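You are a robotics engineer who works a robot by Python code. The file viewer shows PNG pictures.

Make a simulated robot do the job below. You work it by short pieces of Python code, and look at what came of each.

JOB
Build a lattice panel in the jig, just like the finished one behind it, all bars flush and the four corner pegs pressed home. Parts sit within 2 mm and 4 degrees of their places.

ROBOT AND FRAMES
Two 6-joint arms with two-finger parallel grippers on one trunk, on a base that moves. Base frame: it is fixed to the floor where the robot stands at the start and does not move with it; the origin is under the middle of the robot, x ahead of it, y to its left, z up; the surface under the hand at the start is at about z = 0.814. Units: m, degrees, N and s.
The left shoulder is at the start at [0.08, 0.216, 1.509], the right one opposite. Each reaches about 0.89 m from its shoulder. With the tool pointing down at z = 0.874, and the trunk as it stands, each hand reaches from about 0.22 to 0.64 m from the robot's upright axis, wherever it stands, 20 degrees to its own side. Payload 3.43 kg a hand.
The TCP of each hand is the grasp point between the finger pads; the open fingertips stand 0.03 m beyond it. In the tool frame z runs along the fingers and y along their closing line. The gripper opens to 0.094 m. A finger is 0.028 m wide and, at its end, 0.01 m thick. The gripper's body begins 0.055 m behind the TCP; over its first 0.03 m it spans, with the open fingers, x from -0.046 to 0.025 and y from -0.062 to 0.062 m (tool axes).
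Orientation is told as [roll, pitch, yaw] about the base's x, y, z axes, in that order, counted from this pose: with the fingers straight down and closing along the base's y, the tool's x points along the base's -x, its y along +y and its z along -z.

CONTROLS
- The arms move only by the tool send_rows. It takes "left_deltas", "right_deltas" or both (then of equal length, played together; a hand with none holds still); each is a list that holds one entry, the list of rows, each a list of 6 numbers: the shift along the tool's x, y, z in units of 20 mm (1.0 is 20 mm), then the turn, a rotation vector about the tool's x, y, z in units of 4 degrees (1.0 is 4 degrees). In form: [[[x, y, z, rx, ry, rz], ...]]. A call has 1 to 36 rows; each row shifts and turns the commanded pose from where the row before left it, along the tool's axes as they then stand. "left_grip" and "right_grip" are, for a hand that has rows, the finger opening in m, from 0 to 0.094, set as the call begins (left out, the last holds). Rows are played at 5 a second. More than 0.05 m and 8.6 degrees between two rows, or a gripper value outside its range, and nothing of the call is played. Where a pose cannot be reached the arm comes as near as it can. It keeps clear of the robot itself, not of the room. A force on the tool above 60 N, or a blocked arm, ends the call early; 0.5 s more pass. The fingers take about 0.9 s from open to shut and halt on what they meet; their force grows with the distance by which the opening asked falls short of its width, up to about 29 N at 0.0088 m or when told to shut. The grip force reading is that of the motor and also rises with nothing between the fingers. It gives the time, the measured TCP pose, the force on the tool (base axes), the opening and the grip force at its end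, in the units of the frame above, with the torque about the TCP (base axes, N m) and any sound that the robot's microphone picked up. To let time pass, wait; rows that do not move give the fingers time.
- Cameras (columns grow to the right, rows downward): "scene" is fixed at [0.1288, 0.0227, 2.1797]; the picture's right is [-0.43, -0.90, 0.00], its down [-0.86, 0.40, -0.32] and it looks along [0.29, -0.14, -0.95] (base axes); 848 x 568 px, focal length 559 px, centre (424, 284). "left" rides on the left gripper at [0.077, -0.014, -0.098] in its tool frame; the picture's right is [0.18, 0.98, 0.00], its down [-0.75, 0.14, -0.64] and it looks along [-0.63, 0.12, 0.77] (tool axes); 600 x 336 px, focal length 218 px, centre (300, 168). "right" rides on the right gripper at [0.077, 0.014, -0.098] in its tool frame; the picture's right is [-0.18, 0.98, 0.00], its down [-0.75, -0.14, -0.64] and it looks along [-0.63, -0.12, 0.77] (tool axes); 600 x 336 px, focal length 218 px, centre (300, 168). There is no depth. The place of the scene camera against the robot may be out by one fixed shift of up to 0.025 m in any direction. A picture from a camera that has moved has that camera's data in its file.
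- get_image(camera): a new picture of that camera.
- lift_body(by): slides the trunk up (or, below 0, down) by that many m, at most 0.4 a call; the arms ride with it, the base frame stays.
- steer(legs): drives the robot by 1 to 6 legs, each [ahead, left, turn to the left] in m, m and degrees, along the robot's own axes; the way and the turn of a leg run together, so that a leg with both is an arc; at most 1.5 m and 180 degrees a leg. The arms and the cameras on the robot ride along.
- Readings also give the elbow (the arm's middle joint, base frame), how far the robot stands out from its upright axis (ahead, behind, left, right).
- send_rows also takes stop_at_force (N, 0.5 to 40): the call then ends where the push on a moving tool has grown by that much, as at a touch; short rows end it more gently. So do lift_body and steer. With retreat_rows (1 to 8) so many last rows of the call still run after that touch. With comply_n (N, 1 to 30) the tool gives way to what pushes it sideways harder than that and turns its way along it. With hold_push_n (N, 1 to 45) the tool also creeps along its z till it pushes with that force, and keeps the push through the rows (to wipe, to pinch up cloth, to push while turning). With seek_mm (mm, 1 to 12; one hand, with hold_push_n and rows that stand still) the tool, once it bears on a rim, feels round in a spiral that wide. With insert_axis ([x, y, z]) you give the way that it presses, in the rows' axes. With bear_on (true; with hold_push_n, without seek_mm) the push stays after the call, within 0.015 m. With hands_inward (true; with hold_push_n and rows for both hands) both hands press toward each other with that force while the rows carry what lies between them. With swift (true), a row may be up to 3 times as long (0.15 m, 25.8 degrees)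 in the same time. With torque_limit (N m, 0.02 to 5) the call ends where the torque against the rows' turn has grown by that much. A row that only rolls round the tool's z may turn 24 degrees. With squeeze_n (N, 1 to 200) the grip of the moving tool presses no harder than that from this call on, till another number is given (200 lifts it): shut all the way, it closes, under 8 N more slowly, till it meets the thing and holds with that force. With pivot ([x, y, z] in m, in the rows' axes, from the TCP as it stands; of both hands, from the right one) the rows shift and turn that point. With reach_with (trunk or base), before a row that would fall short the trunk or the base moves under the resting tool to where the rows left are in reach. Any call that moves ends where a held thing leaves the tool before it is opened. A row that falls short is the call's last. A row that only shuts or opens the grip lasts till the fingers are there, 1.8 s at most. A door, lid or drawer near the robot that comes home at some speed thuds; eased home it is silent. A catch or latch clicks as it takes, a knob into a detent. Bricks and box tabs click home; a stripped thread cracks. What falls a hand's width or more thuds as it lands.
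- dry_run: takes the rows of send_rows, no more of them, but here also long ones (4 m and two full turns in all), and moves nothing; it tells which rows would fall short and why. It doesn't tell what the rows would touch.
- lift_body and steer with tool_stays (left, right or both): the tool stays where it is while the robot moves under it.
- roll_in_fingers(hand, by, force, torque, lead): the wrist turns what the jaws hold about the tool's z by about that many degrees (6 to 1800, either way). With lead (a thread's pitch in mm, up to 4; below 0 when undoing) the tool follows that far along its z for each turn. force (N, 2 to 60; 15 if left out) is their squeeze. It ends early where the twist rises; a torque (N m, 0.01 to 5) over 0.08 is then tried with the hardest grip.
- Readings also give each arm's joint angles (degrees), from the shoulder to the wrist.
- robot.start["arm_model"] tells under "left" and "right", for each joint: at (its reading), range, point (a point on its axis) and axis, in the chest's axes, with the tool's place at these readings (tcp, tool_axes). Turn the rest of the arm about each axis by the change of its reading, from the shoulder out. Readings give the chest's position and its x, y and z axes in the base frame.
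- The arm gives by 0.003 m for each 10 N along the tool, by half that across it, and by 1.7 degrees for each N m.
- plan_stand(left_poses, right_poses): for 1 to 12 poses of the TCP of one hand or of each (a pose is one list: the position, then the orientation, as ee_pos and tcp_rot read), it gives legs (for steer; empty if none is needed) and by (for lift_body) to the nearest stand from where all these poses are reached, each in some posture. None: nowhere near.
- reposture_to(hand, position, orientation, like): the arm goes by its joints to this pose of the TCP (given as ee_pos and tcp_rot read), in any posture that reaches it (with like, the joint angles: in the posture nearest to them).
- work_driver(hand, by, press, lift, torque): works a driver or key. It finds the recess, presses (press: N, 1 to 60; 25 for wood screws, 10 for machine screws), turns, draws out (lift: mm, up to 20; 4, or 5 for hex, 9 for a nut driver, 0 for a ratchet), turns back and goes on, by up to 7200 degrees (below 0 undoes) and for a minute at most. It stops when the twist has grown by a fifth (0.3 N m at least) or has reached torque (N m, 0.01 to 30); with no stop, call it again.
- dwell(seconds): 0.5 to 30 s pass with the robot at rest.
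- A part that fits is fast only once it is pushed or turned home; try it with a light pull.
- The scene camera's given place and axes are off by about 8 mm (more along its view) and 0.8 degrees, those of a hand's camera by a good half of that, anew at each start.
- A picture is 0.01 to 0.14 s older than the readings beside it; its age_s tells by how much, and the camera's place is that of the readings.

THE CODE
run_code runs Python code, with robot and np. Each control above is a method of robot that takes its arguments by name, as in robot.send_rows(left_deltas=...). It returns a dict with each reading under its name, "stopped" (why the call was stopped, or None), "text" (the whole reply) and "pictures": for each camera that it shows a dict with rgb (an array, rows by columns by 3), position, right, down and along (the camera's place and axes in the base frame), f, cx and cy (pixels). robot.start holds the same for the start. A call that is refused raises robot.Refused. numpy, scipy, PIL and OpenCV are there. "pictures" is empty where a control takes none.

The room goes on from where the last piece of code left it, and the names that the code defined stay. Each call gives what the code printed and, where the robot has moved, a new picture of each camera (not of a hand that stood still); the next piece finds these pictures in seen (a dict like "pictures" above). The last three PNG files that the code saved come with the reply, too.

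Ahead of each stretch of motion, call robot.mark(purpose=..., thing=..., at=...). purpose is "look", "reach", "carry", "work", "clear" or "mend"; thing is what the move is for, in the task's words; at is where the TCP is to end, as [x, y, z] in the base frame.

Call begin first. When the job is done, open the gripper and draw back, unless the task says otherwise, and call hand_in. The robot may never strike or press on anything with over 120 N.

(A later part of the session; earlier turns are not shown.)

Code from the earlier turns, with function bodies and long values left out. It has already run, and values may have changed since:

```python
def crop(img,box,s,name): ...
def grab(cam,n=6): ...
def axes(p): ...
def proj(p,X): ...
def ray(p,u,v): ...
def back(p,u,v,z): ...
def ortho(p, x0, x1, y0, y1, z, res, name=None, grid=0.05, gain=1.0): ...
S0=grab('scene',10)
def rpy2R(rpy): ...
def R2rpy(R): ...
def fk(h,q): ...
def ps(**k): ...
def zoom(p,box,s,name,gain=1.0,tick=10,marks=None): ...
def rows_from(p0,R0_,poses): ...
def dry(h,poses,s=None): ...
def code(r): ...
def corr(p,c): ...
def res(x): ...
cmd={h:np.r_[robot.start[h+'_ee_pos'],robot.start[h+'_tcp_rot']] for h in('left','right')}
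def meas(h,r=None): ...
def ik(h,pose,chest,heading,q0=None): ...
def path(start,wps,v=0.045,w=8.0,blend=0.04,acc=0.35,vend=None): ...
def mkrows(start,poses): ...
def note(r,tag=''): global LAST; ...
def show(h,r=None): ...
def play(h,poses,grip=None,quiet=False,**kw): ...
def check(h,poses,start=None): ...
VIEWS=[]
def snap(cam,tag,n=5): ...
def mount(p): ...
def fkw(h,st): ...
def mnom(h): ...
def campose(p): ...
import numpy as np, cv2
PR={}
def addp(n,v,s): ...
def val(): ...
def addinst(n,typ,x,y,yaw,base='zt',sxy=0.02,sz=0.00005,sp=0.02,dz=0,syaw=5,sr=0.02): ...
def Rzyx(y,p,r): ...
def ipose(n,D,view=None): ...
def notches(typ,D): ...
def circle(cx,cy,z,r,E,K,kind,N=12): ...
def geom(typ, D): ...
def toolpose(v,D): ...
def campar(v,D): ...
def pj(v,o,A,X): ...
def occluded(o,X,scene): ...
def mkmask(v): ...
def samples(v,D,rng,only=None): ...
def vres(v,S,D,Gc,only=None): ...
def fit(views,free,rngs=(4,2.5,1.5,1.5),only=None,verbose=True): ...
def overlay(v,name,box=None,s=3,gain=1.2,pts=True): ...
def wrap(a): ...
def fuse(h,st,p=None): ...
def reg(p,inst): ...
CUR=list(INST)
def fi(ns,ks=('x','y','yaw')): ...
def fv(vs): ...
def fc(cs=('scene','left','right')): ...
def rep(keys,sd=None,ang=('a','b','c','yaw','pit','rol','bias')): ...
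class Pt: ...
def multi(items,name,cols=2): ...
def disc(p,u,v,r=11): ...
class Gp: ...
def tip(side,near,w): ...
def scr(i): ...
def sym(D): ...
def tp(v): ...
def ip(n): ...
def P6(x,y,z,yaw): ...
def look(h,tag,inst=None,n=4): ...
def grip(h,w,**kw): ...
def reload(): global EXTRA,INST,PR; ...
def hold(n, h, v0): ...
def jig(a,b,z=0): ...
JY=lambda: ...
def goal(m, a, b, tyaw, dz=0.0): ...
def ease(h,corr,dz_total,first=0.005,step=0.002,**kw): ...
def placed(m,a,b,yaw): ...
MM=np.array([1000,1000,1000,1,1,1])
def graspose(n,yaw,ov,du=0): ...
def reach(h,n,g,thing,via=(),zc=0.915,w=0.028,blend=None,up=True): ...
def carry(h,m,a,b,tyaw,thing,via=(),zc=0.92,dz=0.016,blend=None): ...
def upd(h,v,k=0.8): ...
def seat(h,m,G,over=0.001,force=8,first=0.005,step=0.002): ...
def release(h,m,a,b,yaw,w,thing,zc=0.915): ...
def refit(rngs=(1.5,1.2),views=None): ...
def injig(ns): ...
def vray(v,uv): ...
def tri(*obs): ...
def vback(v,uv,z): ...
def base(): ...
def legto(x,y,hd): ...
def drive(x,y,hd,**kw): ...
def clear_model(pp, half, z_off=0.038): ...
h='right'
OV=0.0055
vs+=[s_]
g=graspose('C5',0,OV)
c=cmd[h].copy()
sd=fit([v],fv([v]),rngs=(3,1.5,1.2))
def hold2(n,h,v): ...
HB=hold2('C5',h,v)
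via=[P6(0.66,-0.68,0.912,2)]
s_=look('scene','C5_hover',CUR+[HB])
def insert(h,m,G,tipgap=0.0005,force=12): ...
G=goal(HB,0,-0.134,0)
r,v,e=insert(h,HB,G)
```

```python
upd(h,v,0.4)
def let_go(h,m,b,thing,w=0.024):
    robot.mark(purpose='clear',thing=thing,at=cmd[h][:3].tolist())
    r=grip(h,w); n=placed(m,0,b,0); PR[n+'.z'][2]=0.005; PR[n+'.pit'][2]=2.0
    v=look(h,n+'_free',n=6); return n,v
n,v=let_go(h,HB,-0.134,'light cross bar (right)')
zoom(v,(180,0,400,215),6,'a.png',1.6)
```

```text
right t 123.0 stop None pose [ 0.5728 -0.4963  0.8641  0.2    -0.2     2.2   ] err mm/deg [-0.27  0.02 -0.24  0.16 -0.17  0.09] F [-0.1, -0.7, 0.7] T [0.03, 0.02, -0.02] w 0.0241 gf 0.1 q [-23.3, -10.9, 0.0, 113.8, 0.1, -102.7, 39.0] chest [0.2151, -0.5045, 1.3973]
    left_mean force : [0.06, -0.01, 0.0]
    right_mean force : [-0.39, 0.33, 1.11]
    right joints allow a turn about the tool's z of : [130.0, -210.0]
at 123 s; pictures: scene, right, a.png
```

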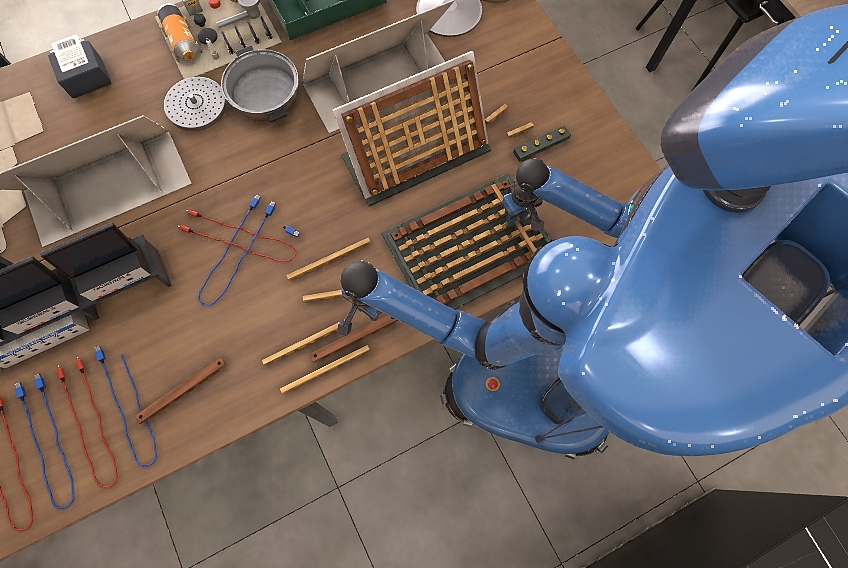

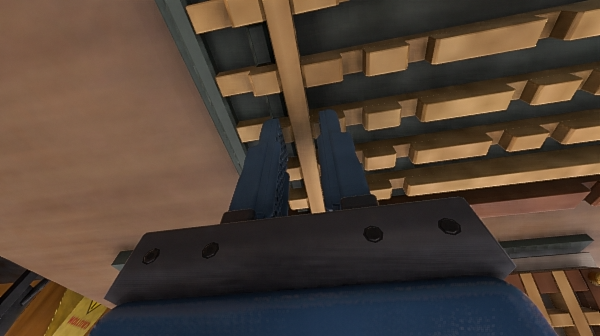

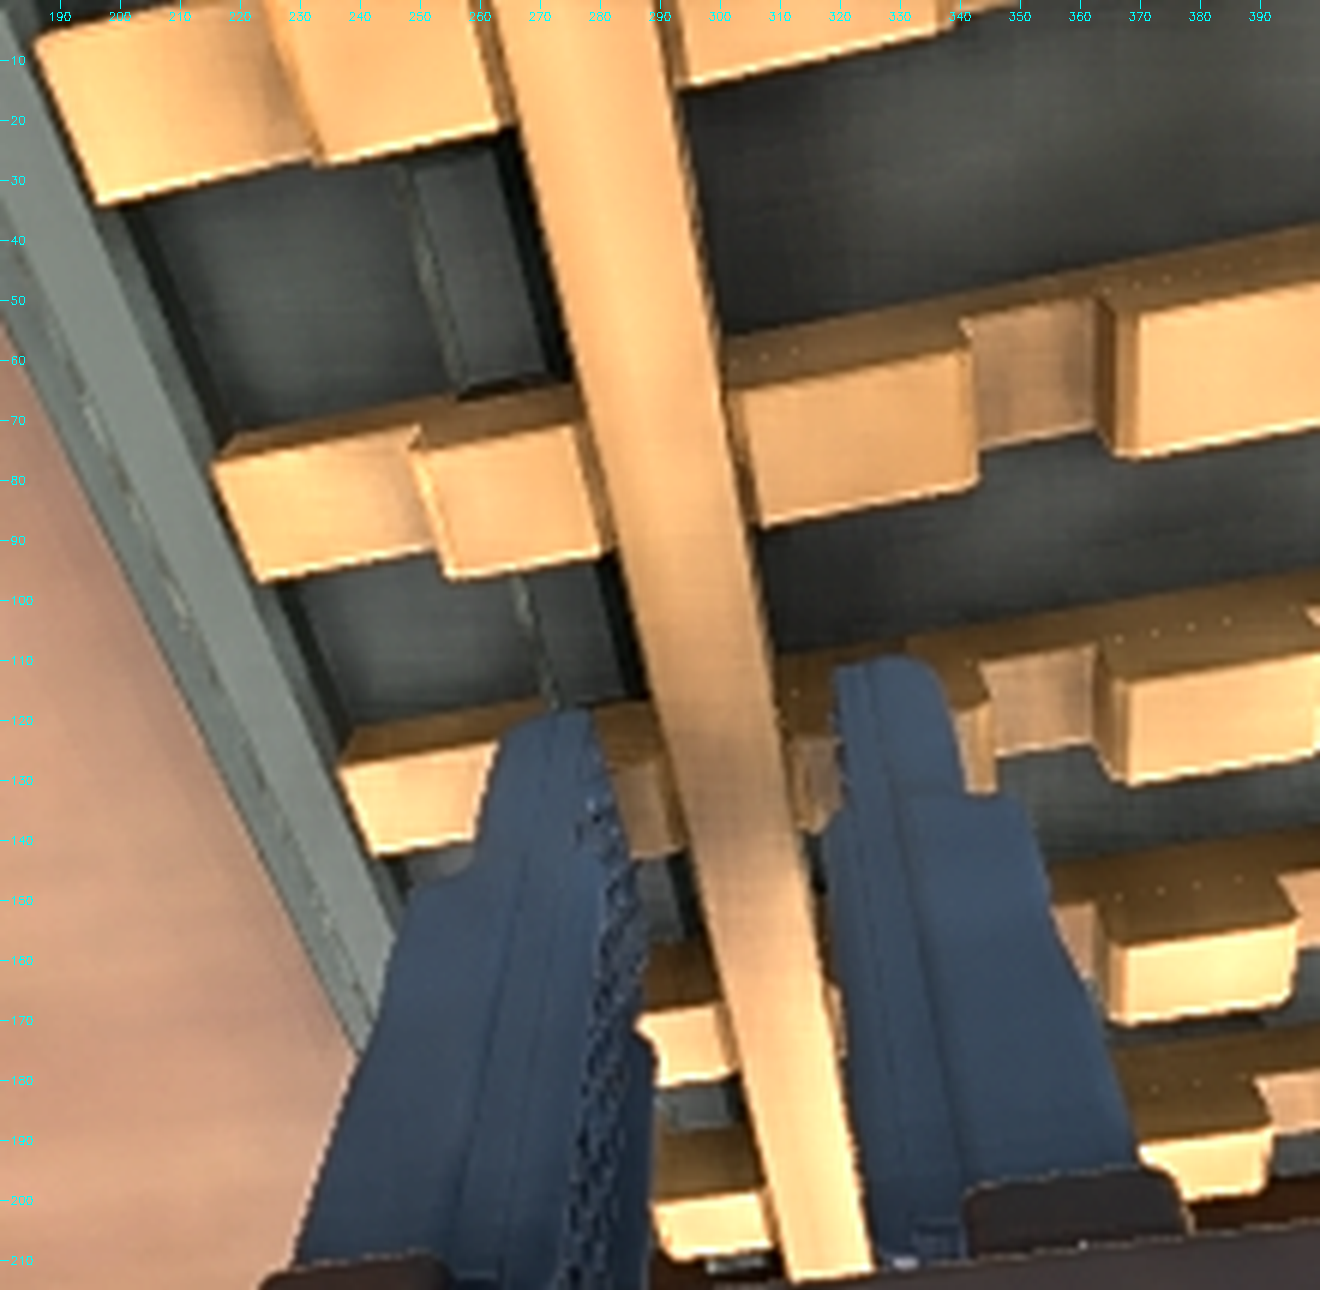

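```python
sd=fit([v],fv([v])+fi([n],('y','z','yaw')),rngs=(3,1.5,1.2)); injig([n]); vs.append(v)
def reach2(h,n,yaw,thing,du=0.0,via=(),zc=0.905,w=0.028,blend=None,ov=0.0055,up=True):
    g=graspose(n,yaw,ov,du); c=cmd[h].copy()
    wps=([np.r_[c[:2],zc,c[3:]]] if up else [])+list(via)+[np.r_[g[:2],zc,g[3:]],g+[0,0,0.012,0,0,0]]
    pp=path(c,wps,blend=blend or ([0.028] if up else [])+[0.15]*len(via)+[0.033]); t=check(h,np.r_[pp,[g]]); print(len(pp),t)
    assert 'every row' in t
    robot.mark(purpose='reach',thing=thing,at=g[:3].tolist())
    r=play(h,pp,grip=w); assert not r['stopped']
    v=look(h,n+'_pre0'); sd=fit([v],fv([v]),rngs=(4,2,1.2)); e=(tp(v)-g)*MM; print('off grasp',e,(v['tool']-g)*MM); upd(h,v,0.85); vs.append(v)
    assert np.abs(e[:2]).max()<5
    c=cmd[h].copy(); p1=g.copy(); p1[2]=0.5*(c[2]+g[2]); p2=g.copy(); p2[2]=0.15*c[2]+0.85*g[2]
    r=play(h,[p1,p2,g]); assert not r['stopped']
    v=look(h,n+'_pre'); sd=fit([v],fv([v]),rngs=(3,1.5,1.2)); e=(tp(v)-g)*MM; print('off grasp',e,(v['tool']-g)*MM); upd(h,v,0.4); vs.append(v)
    return v,e,g
v,e,g=reach2(h,'S1',90,'short bar')
overlay(v,'a.png',(0,0,600,230),2.6)
```

```text
fit [(53, 469, 0.26)]
   C5j [   0.01 -133.6    -0.06] yaw 0.18 pit 0.00 rol 0.00
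16 every row is in reach
right t 126.5 stop None pose [ 0.8236 -0.6524  0.8553 -0.1     0.1    91.1   ] err mm/deg [-0.07  0.03 -1.21 -0.1   0.1   0.49] F [-0.2, 0.2, 0.2] T [0.03, 0.02, 0.02] w 0.028 gf 0.1 q [13.7, 17.9, 0.0, 78.3, 0.0, -96.1, -86.9] chest [0.2152, -0.5045, 1.3973]
    right joints allow a turn about the tool's z of : [250.0, -80.0]
fit [(54, 218, 0.24)]
off grasp [ 0.3553  0.6783 12.6808 -0.0464 -0.0301  0.4169] [-0.3481  0.7293 11.547  -0.0811  0.0376  0.4481]
right t 127.6 stop None pose [ 0.8234 -0.6517  0.8435 -0.1     0.     90.4   ] err mm/deg [-0.27  0.73 -1.01 -0.1   0.   -0.21] F [0.8, 0.3, 0.2] T [-0.03, 0.01, 0.01] w 0.028 gf 0.1 q [13.8, 18.0, 0.0, 75.8, 0.0, -93.7, -86.5] chest [0.2152, -0.5045, 1.3973]
    right joints allow a turn about the tool's z of : [250.0, -80.0]
fit [(55, 201, 0.25)]
off grasp [ 0.1257  0.2573 -1.5258 -0.1174 -0.0418 -0.1432] [-0.1179  0.4415 -0.659  -0.1238 -0.0077 -0.1172]
at 128 s; pictures: scene, right, a.png
```

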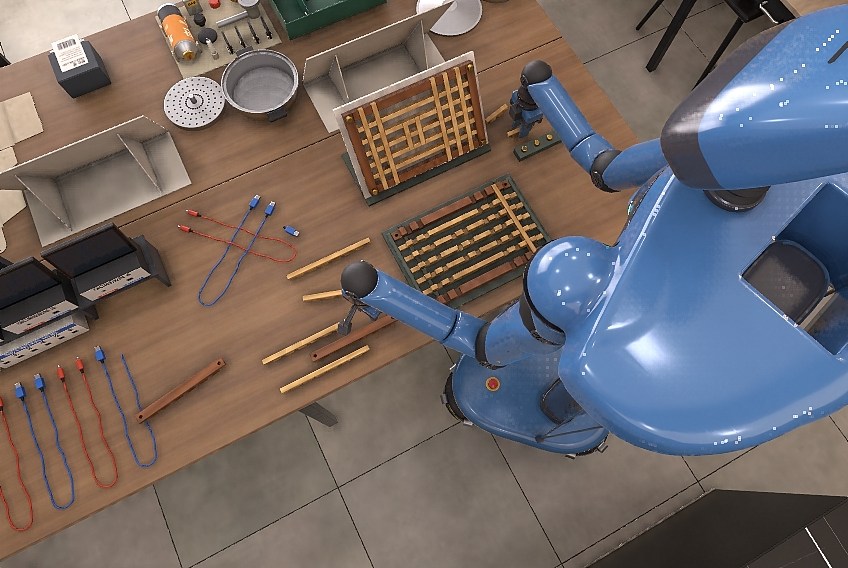

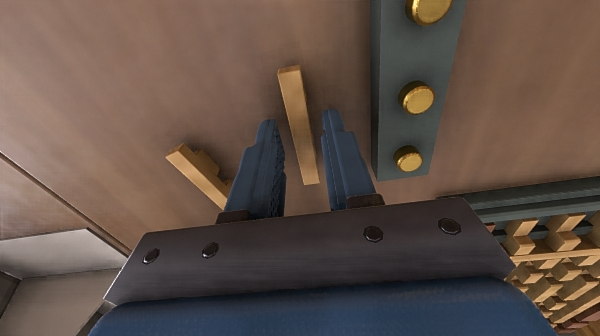

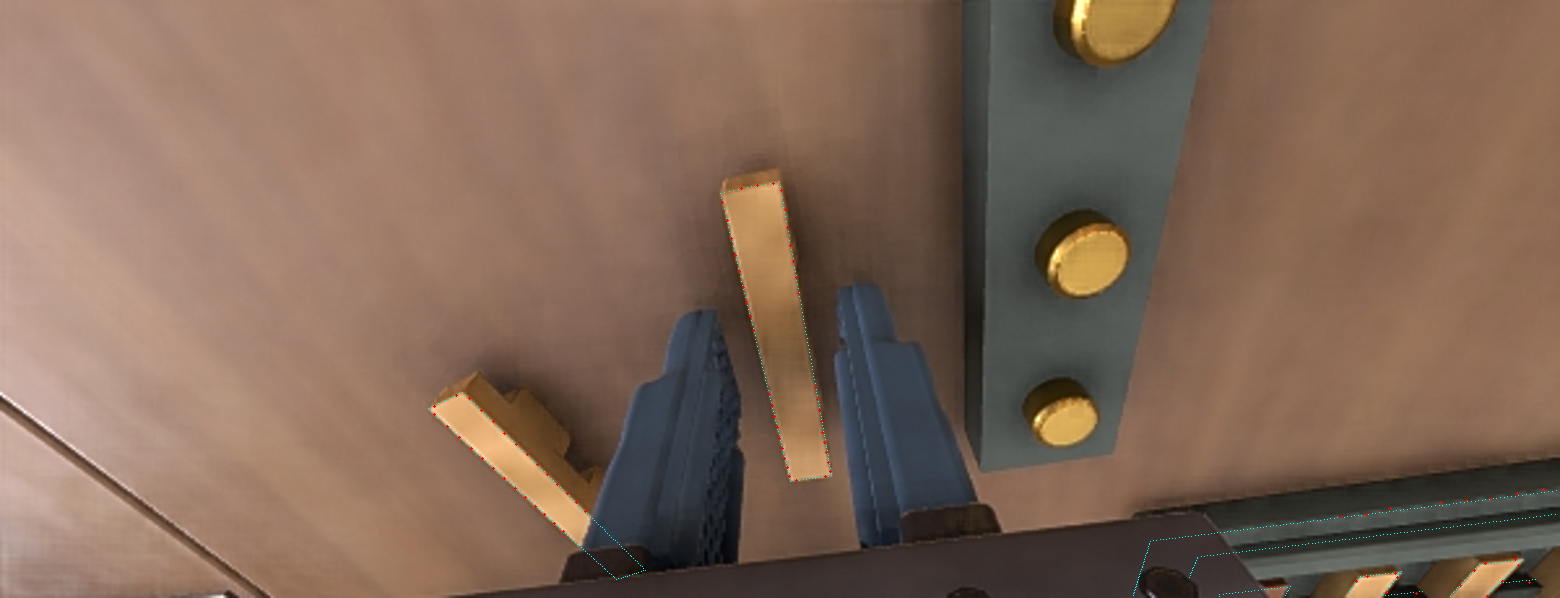

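```python
r=grip(h,0.0); HB=hold2('S1',h,v)
v,G,e=carry(h,HB,0.0,0.035,0,'short bar',zc=0.91,dz=0.026,via=[P6(0.69,-0.58,0.912,55)],blend=[0.033,0.15,0.024])
sd=fit([v],fv([v])+fi(['C5j'],('x','y','z','yaw','pit')),rngs=(1.5,1.2)); injig(['C5j'])
overlay(v,'a.png',(0,0,600,230),2.6)
```

```text
right t 128.3 stop None pose [ 0.8236 -0.6516  0.844  -0.1     0.     90.4   ] err mm/deg [-0.12  0.72  0.1  -0.05  0.02 -0.16] F [0.3, 0.0, 1.0] T [-0.01, 0.03, 0.01] w 0.0111 gf 28.6 q [13.8, 18.0, 0.0, 75.8, -0.1, -93.7, -86.5] chest [0.2151, -0.5045, 1.3973]
    left_mean force : [0.08, -0.08, -0.16]
    right_mean force : [-0.42, -0.22, 0.11]
    right joints allow a turn about the tool's z of : [250.0, -80.0]
held S1 offset mm [ -0.2876   0.2159 -42.9737]
16 every row is in reach
right t 131.9 stop None pose [ 0.5684 -0.3281  0.8835  0.3     0.4     2.    ] err mm/deg [ 1.12 -0.72  0.69  0.3   0.4  -0.03] F [-0.4, 0.9, -0.3] T [-0.03, 0.0, -0.04] w 0.0111 gf 29.1 q [-41.6, 9.6, 0.0, 94.8, 0.4, -104.2, 57.5] chest [0.2152, -0.5046, 1.3973]
    right joints allow a turn about the tool's z of : [110.0, -230.0]
fit [(56, 691, 0.28)]
S1h.x 0.41~0.15; S1h.y 0.12~0.10; S1h.z -42.98~0.24; S1h.yaw -0.00~0.07; S1h.pit 0.04~0.15; S1h.rol -0.16~0.25
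v56.x 0.14~0.03; v56.y 0.57~0.06; v56.z -0.44~0.03; v56.a 0.03~0.02; v56.b 0.00~0.02; v56.c 0.08~0.01
off goal [ 1.0849  0.0379 26.9977  0.3511  0.2725  0.069 ] [ 0.9442 -0.5341 27.4382  0.3221  0.2694 -0.0085] cmd [ 0.6978  0.145  25.9985  0.      0.     -0.0024]
fit [(56, 690, 0.25)]
   C5j [  -0.   -134.04   -0.21] yaw 0.00 pit 0.21 rol 0.00
at 132 s; pictures: scene, right, a.png
```

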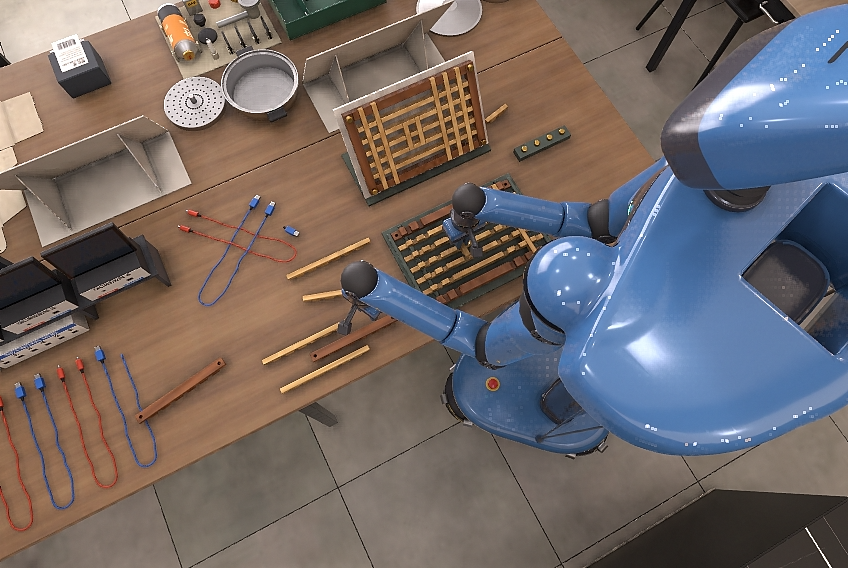

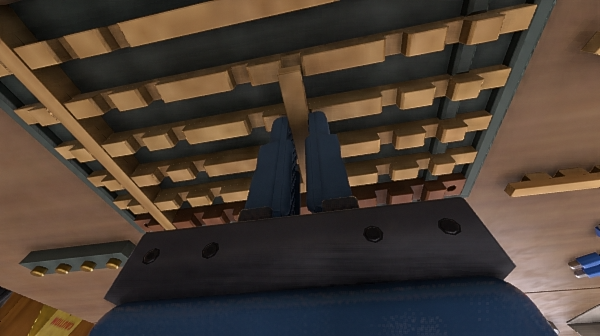

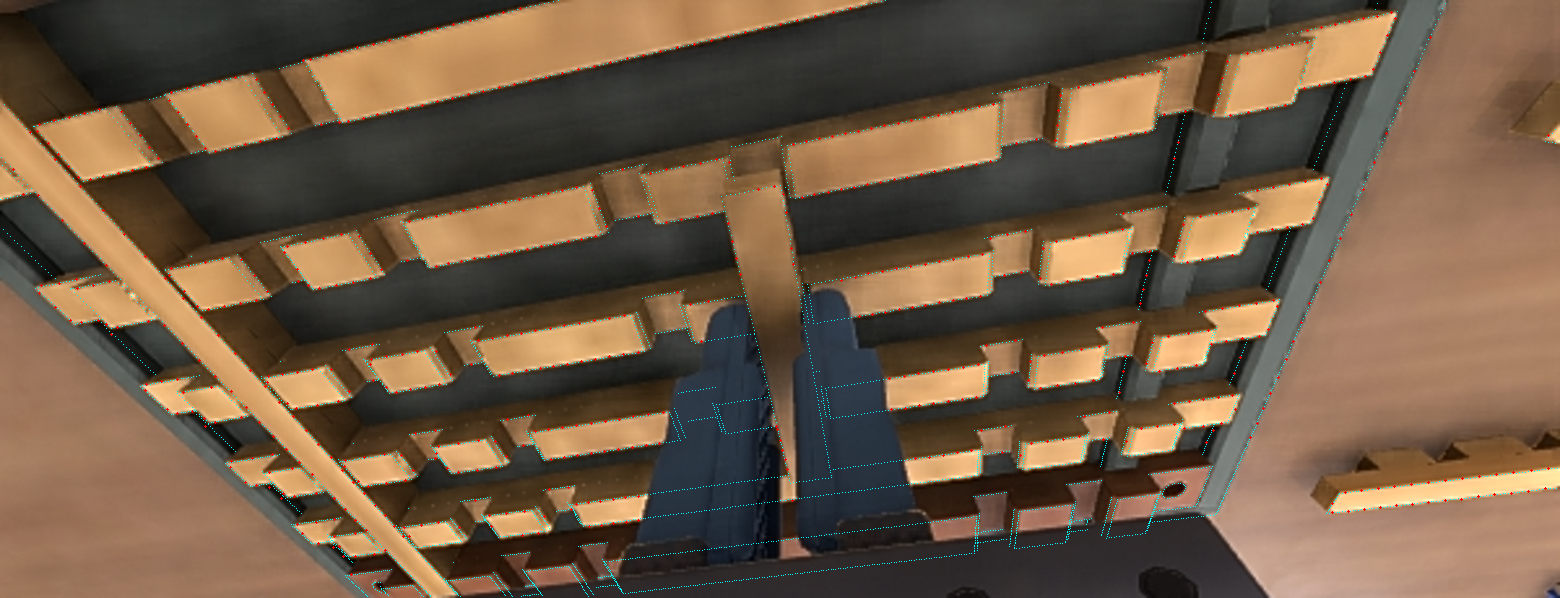

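```python
PR[HB+'.x'][0]=0.00015; G=goal(HB,0,0.035,0); cmd[h][3:5]*=0.5
def upd(h,v,k=0.8):
    e=tp(v)-cmd[h]; e[5]=wrap(e[5]); cmd[h]=cmd[h]+k*e*np.array([1,1,1,.5,.5,.8])
r,v,e=insert(h,HB,G,tipgap=0.0)
assert not r['stopped'] and e[2]<8
upd(h,v,0.4)
n,v=let_go(h,HB,0.035,'short bar')
sd=fit([v],fv([v])+fi([n],('x','y','z','yaw')),rngs=(3,1.5,1.2)); injig([n]); vs.append(v)
zoom(v,(220,30,380,215),6,'a.png',1.6)
```

```text
right t 134.3 stop None pose [ 0.568  -0.3266  0.8625  0.1    -0.2     1.9   ] err mm/deg [ 1.15  0.91 -1.5   0.1  -0.2  -0.13] F [-0.3, -1.1, 0.7] T [-0.02, -0.01, 0.0] w 0.0111 gf 29.5 q [-41.9, 9.4, 0.0, 91.5, -0.1, -100.7, 57.7] chest [0.2151, -0.5046, 1.3973]
    left_mean force : [0.55, -0.27, 0.16]
    right_mean force : [-0.12, -0.42, 1.58]
    right joints allow a turn about the tool's z of : [110.0, -230.0]
fit [(57, 630, 0.23)]
off goal [ 0.429   0.5427  6.9254  0.0293 -0.2068  0.0887] [ 0.6407  0.7266  6.77    0.0918 -0.2108 -0.0475]
part in jig frame mm [ 0.6028 35.5496  6.9263]
right t 135.1 stop None pose [ 0.5681 -0.3264  0.8625  0.     -0.2     2.2   ] err mm/deg [ 1.08  0.9  -1.39 -0.01 -0.16  0.14] F [-0.5, 0.4, 1.3] T [0.02, 0.0, 0.01] w 0.0238 gf 0.1 q [-41.9, 9.4, 0.0, 91.4, -0.1, -100.7, 57.7] chest [0.2151, -0.5044, 1.3973]
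    left_mean force : [-0.24, 0.03, 0.04]
    right_mean force : [0.23, -0.35, 1.08]
    right joints allow a turn about the tool's z of : [110.0, -230.0]
fit [(58, 639, 0.24)]
   S1j [ 0.44 35.41  0.27] yaw 0.09 pit 0.00 rol 0.00
at 135 s; pictures: scene, right, a.png
```

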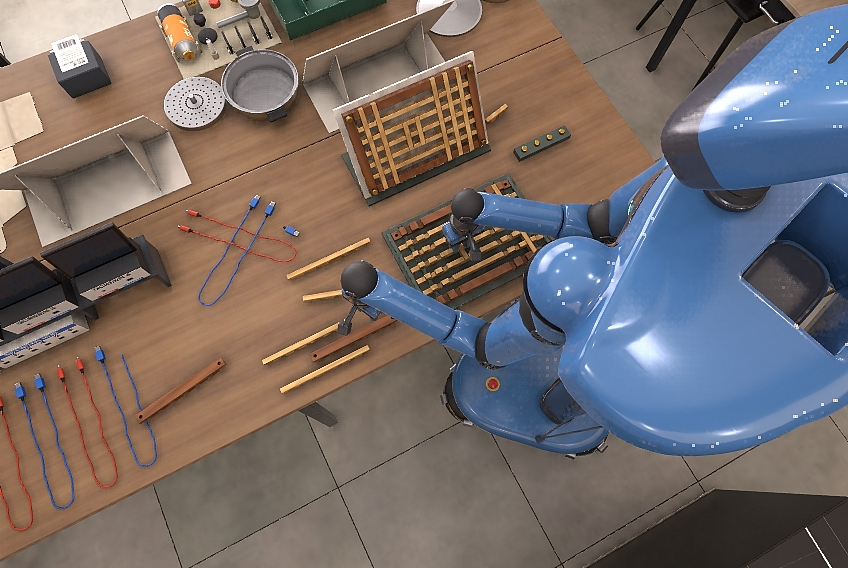

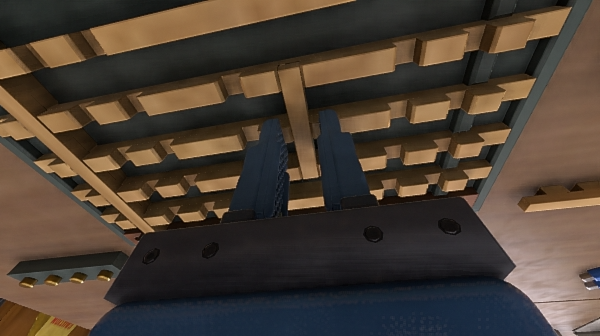

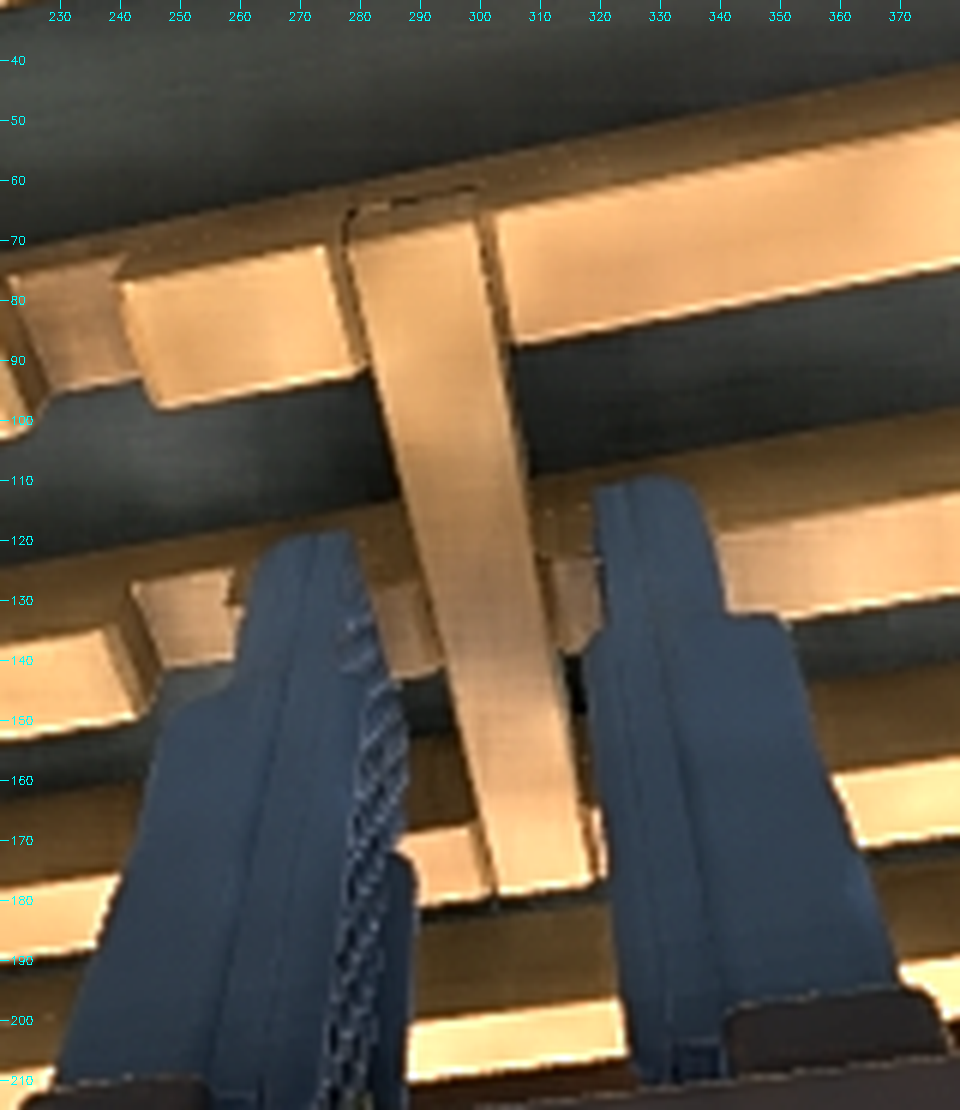

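```python
s_=look('scene','S1_in',n=6); vs.append(s_)
D=val(); T=tp(v); Q=rpy2R(T[3:])
def boxpts(x0,x1,y0,y1,z0,z1): return np.array([[x,y,z] for x in(x0,x1) for y in(y0,y1) for z in(z0,z1)])
o,A=campar(s_,D)
mk=pj(s_,o,A,boxpts(-0.046,0.025,-0.062,0.062,-0.055,-0.085)@Q.T+T[:3])[0]
mk2=pj(s_,o,A,boxpts(-0.046,0.03,-0.04,0.04,-0.085,-0.14)@Q.T+T[:3])[0]
multi_=[]
zoom(s_,(425,180,505,275),11,'a.png',1.3,marks=list(mk))
zoom(s_,(425,180,505,275),11,'b.png',1.3,marks=list(mk2))
print('board right edge',tri((VIEWS[36],(406.5,104.5)),(S0,(491,150))), vback(S0,(473.5,52),1.047), vback(S0,(487.5,143),0.83))
zoom(VIEWS[36],(340,90,600,336),5,'c.png',1.4)
```

```text
board right edge [ 0.8062 -0.5498  0.8039] [ 0.9562 -0.5437  1.047 ] [ 0.8175 -0.5408  0.83  ]
at 135 s; pictures: a.png, b.png, c.png
```

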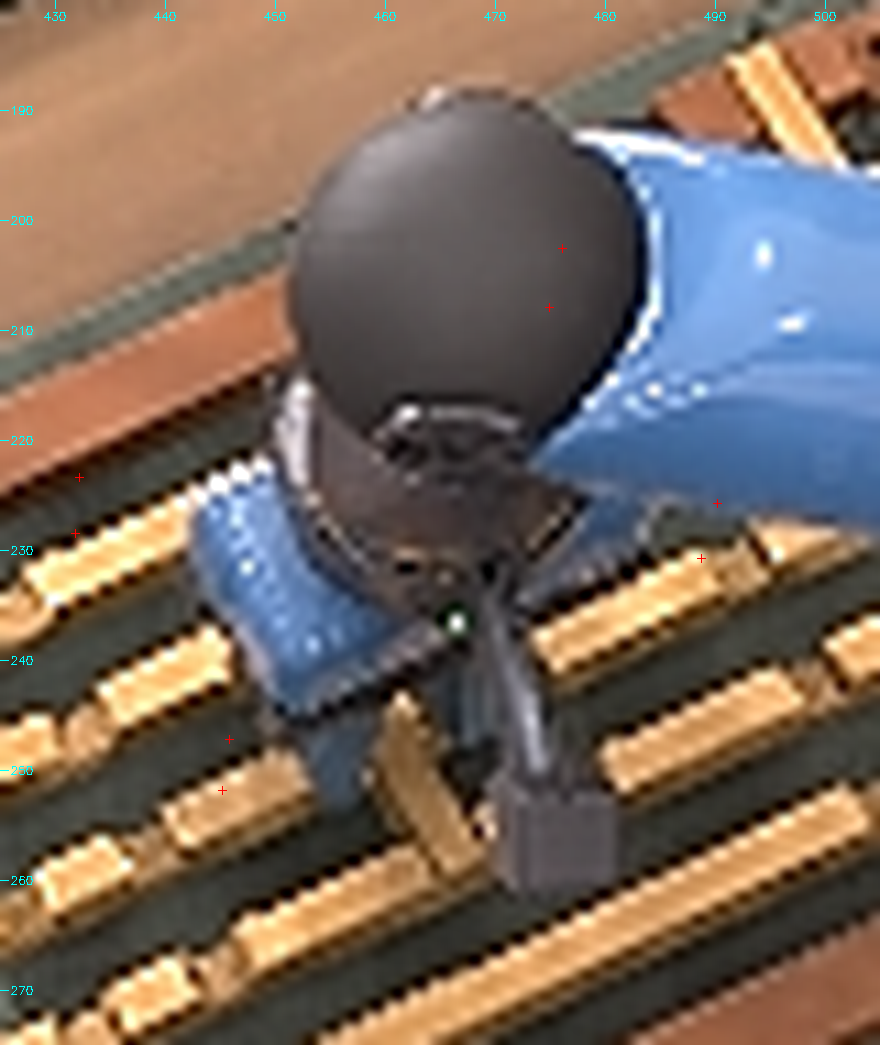

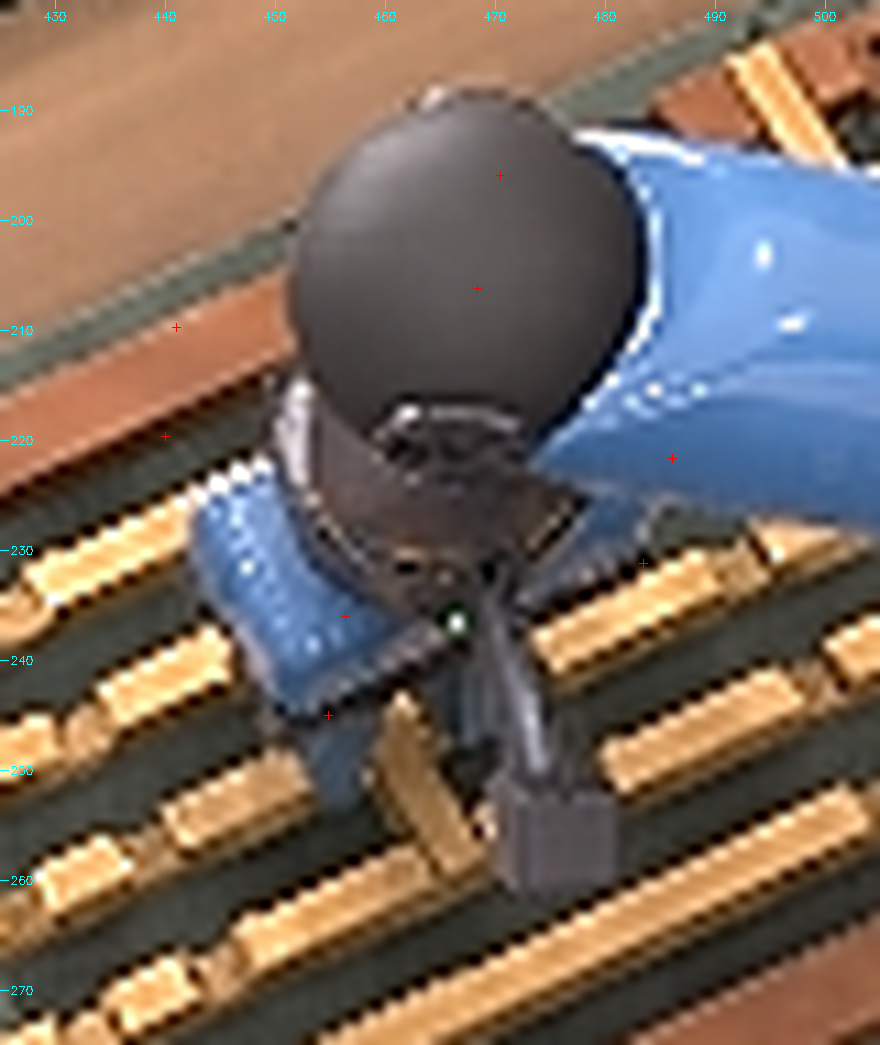

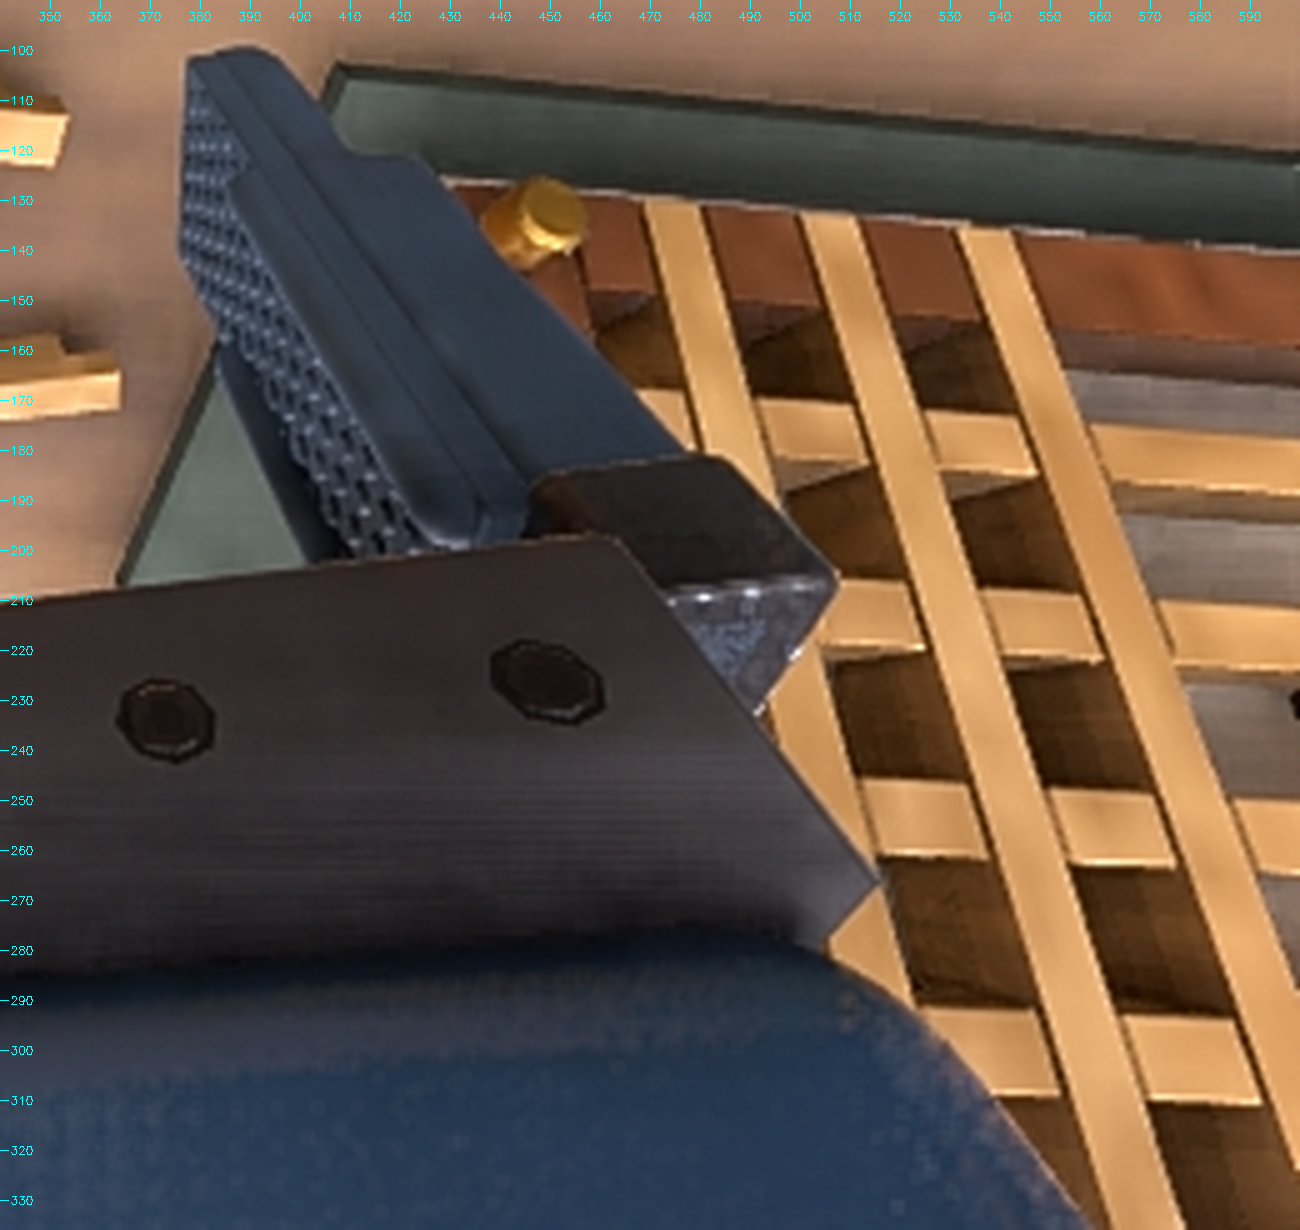

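```python
upd(h,v,0.3)
v,e,g=reach2(h,'S2',100,'second short bar',du=-0.012,via=[P6(0.74,-0.655,0.91,75)],blend=[0.028,0.1,0.03],ov=0.005)
overlay(v,'a.png',(0,0,600,230),2.6)
```

```text
18 every row is in reach
right t 139.1 stop None pose [  0.904   -0.6275   0.8573   0.1      0.1    105.8   ] err mm/deg [-0.81 -0.06  0.29  0.1   0.1  -0.11] F [0.7, 0.2, -0.6] T [0.02, 0.06, 0.01] w 0.0278 gf 0.0 q [11.9, 34.0, 0.0, 52.6, -0.1, -86.6, -99.7] chest [0.2154, -0.5044, 1.3973]
    right joints allow a turn about the tool's z of : [270.0, -70.0]
fit [(60, 182, 0.35)]
off grasp [-2.0381 -1.1553 11.2253  0.0435  0.0777 -0.2146] [-1.7    -1.0242 11.9888  0.0535  0.0934 -0.2133]
right t 140.0 stop None pose [  0.9046  -0.6277   0.8448   0.1      0.1    105.8   ] err mm/deg [-0.21 -0.26 -0.21  0.1   0.1  -0.11] F [0.9, 0.4, 0.0] T [0.02, -0.01, 0.02] w 0.0278 gf 0.0 q [11.7, 35.1, 0.0, 48.6, -0.1, -83.7, -99.6] chest [0.2153, -0.5046, 1.3973]
    right joints allow a turn about the tool's z of : [270.0, -70.0]
fit [(61, 166, 0.45)]
off grasp [ 0.1066  0.1601  0.327   0.0532  0.0275 -0.1551] [-0.1456  0.2442  0.2338  0.0399  0.075  -0.1509]
at 140 s; pictures: scene, right, a.png
```

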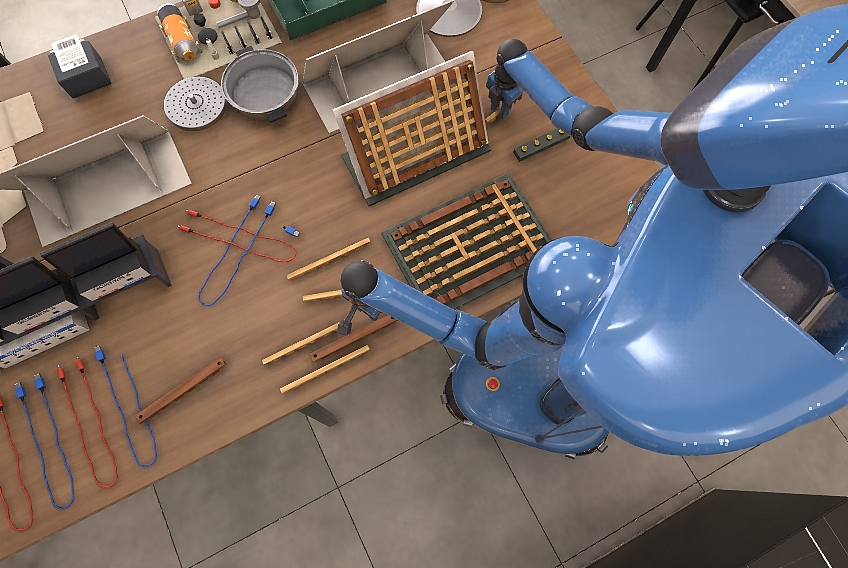

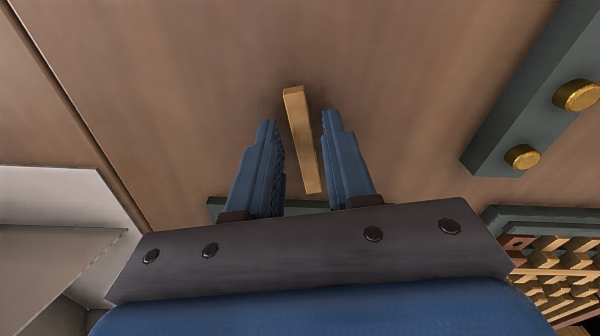

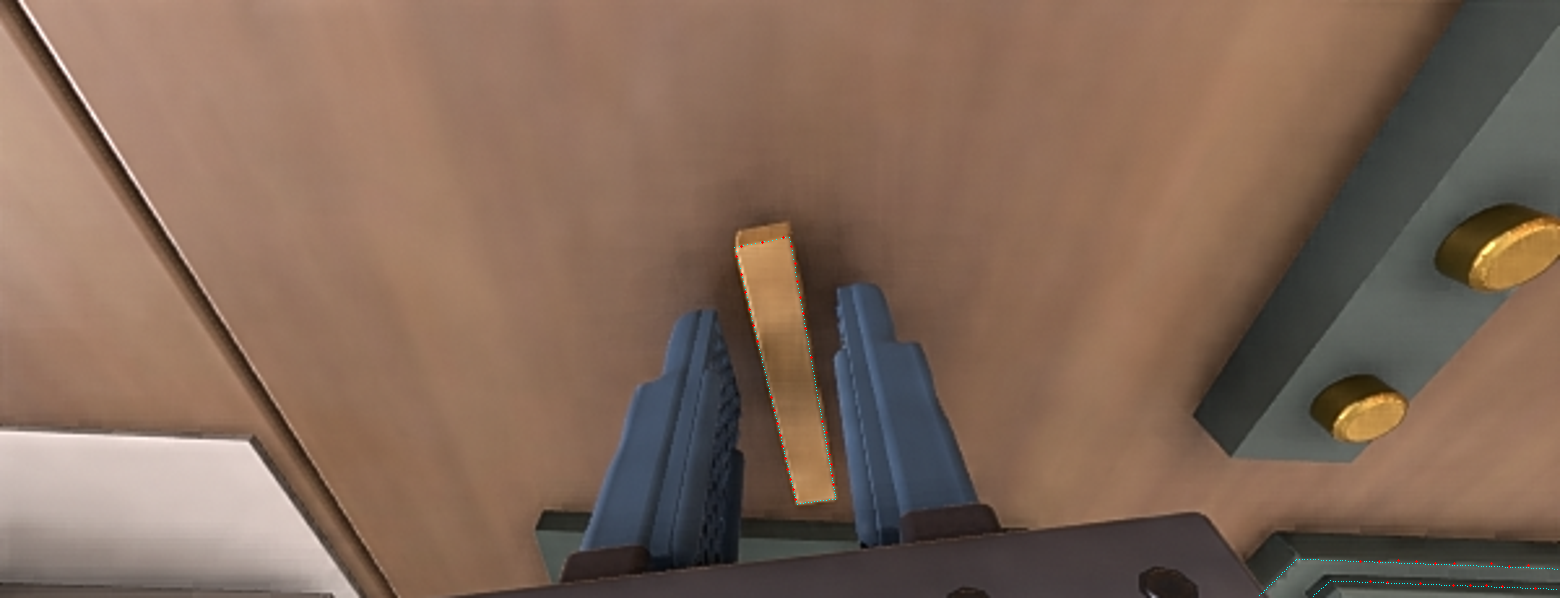

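```python
r=grip(h,0.0); HB=hold2('S2',h,v)
v,G,e=carry(h,HB,0.0,0.0,0,'second short bar',zc=0.908,dz=0.026,via=[P6(0.72,-0.645,0.91,70)],blend=[0.03,0.1,0.023])
overlay(v,'a.png',(100,0,500,230),3.8)
```

```text
right t 140.7 stop None pose [  0.9047  -0.6277   0.8445   0.1      0.1    105.8   ] err mm/deg [-0.15 -0.33 -0.64  0.09  0.09 -0.06] F [-1.1, 0.7, -0.2] T [-0.02, -0.01, 0.0] w 0.0108 gf 28.5 q [11.7, 35.1, 0.0, 48.4, -0.1, -83.6, -99.6] chest [0.2153, -0.5045, 1.3973]
    left_mean force : [0.05, 0.13, -0.22]
    right_mean force : [0.13, 0.26, -0.19]
    right joints allow a turn about the tool's z of : [270.0, -70.0]
held S2 offset mm [ 11.8966   0.1365 -45.3214]
18 every row is in reach
right t 144.8 stop None pose [ 0.5557 -0.3633  0.8836 -0.1    -0.1     2.    ] err mm/deg [-0.64 -0.51 -1.56 -0.1  -0.1  -0.03] F [-0.1, -0.4, -0.1] T [0.03, 0.0, 0.0] w 0.0108 gf 29.0 q [-40.8, 4.0, 0.0, 101.9, -0.1, -105.9, 56.6] chest [0.2154, -0.5043, 1.3973]
    right joints allow a turn about the tool's z of : [110.0, -220.0]
fit [(62, 659, 0.21)]
S2h.x 12.54~0.17; S2h.y 0.02~0.10; S2h.z -45.27~0.24; S2h.yaw 0.00~0.07; S2h.pit 0.04~0.15; S2h.rol -0.03~0.26
v62.x 0.20~0.03; v62.y 0.94~0.05; v62.z -0.37~0.03; v62.a 0.06~0.02; v62.b -0.04~0.02; v62.c 0.08~0.01
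off goal [-0.3957  0.7408 25.1233 -0.017  -0.1296  0.0441] [-0.5991 -0.2038 25.4896 -0.0711 -0.0925 -0.0311] cmd [ 0.6441  0.0447 26.0485  0.      0.      0.0009]
at 145 s; pictures: scene, right, a.png
```

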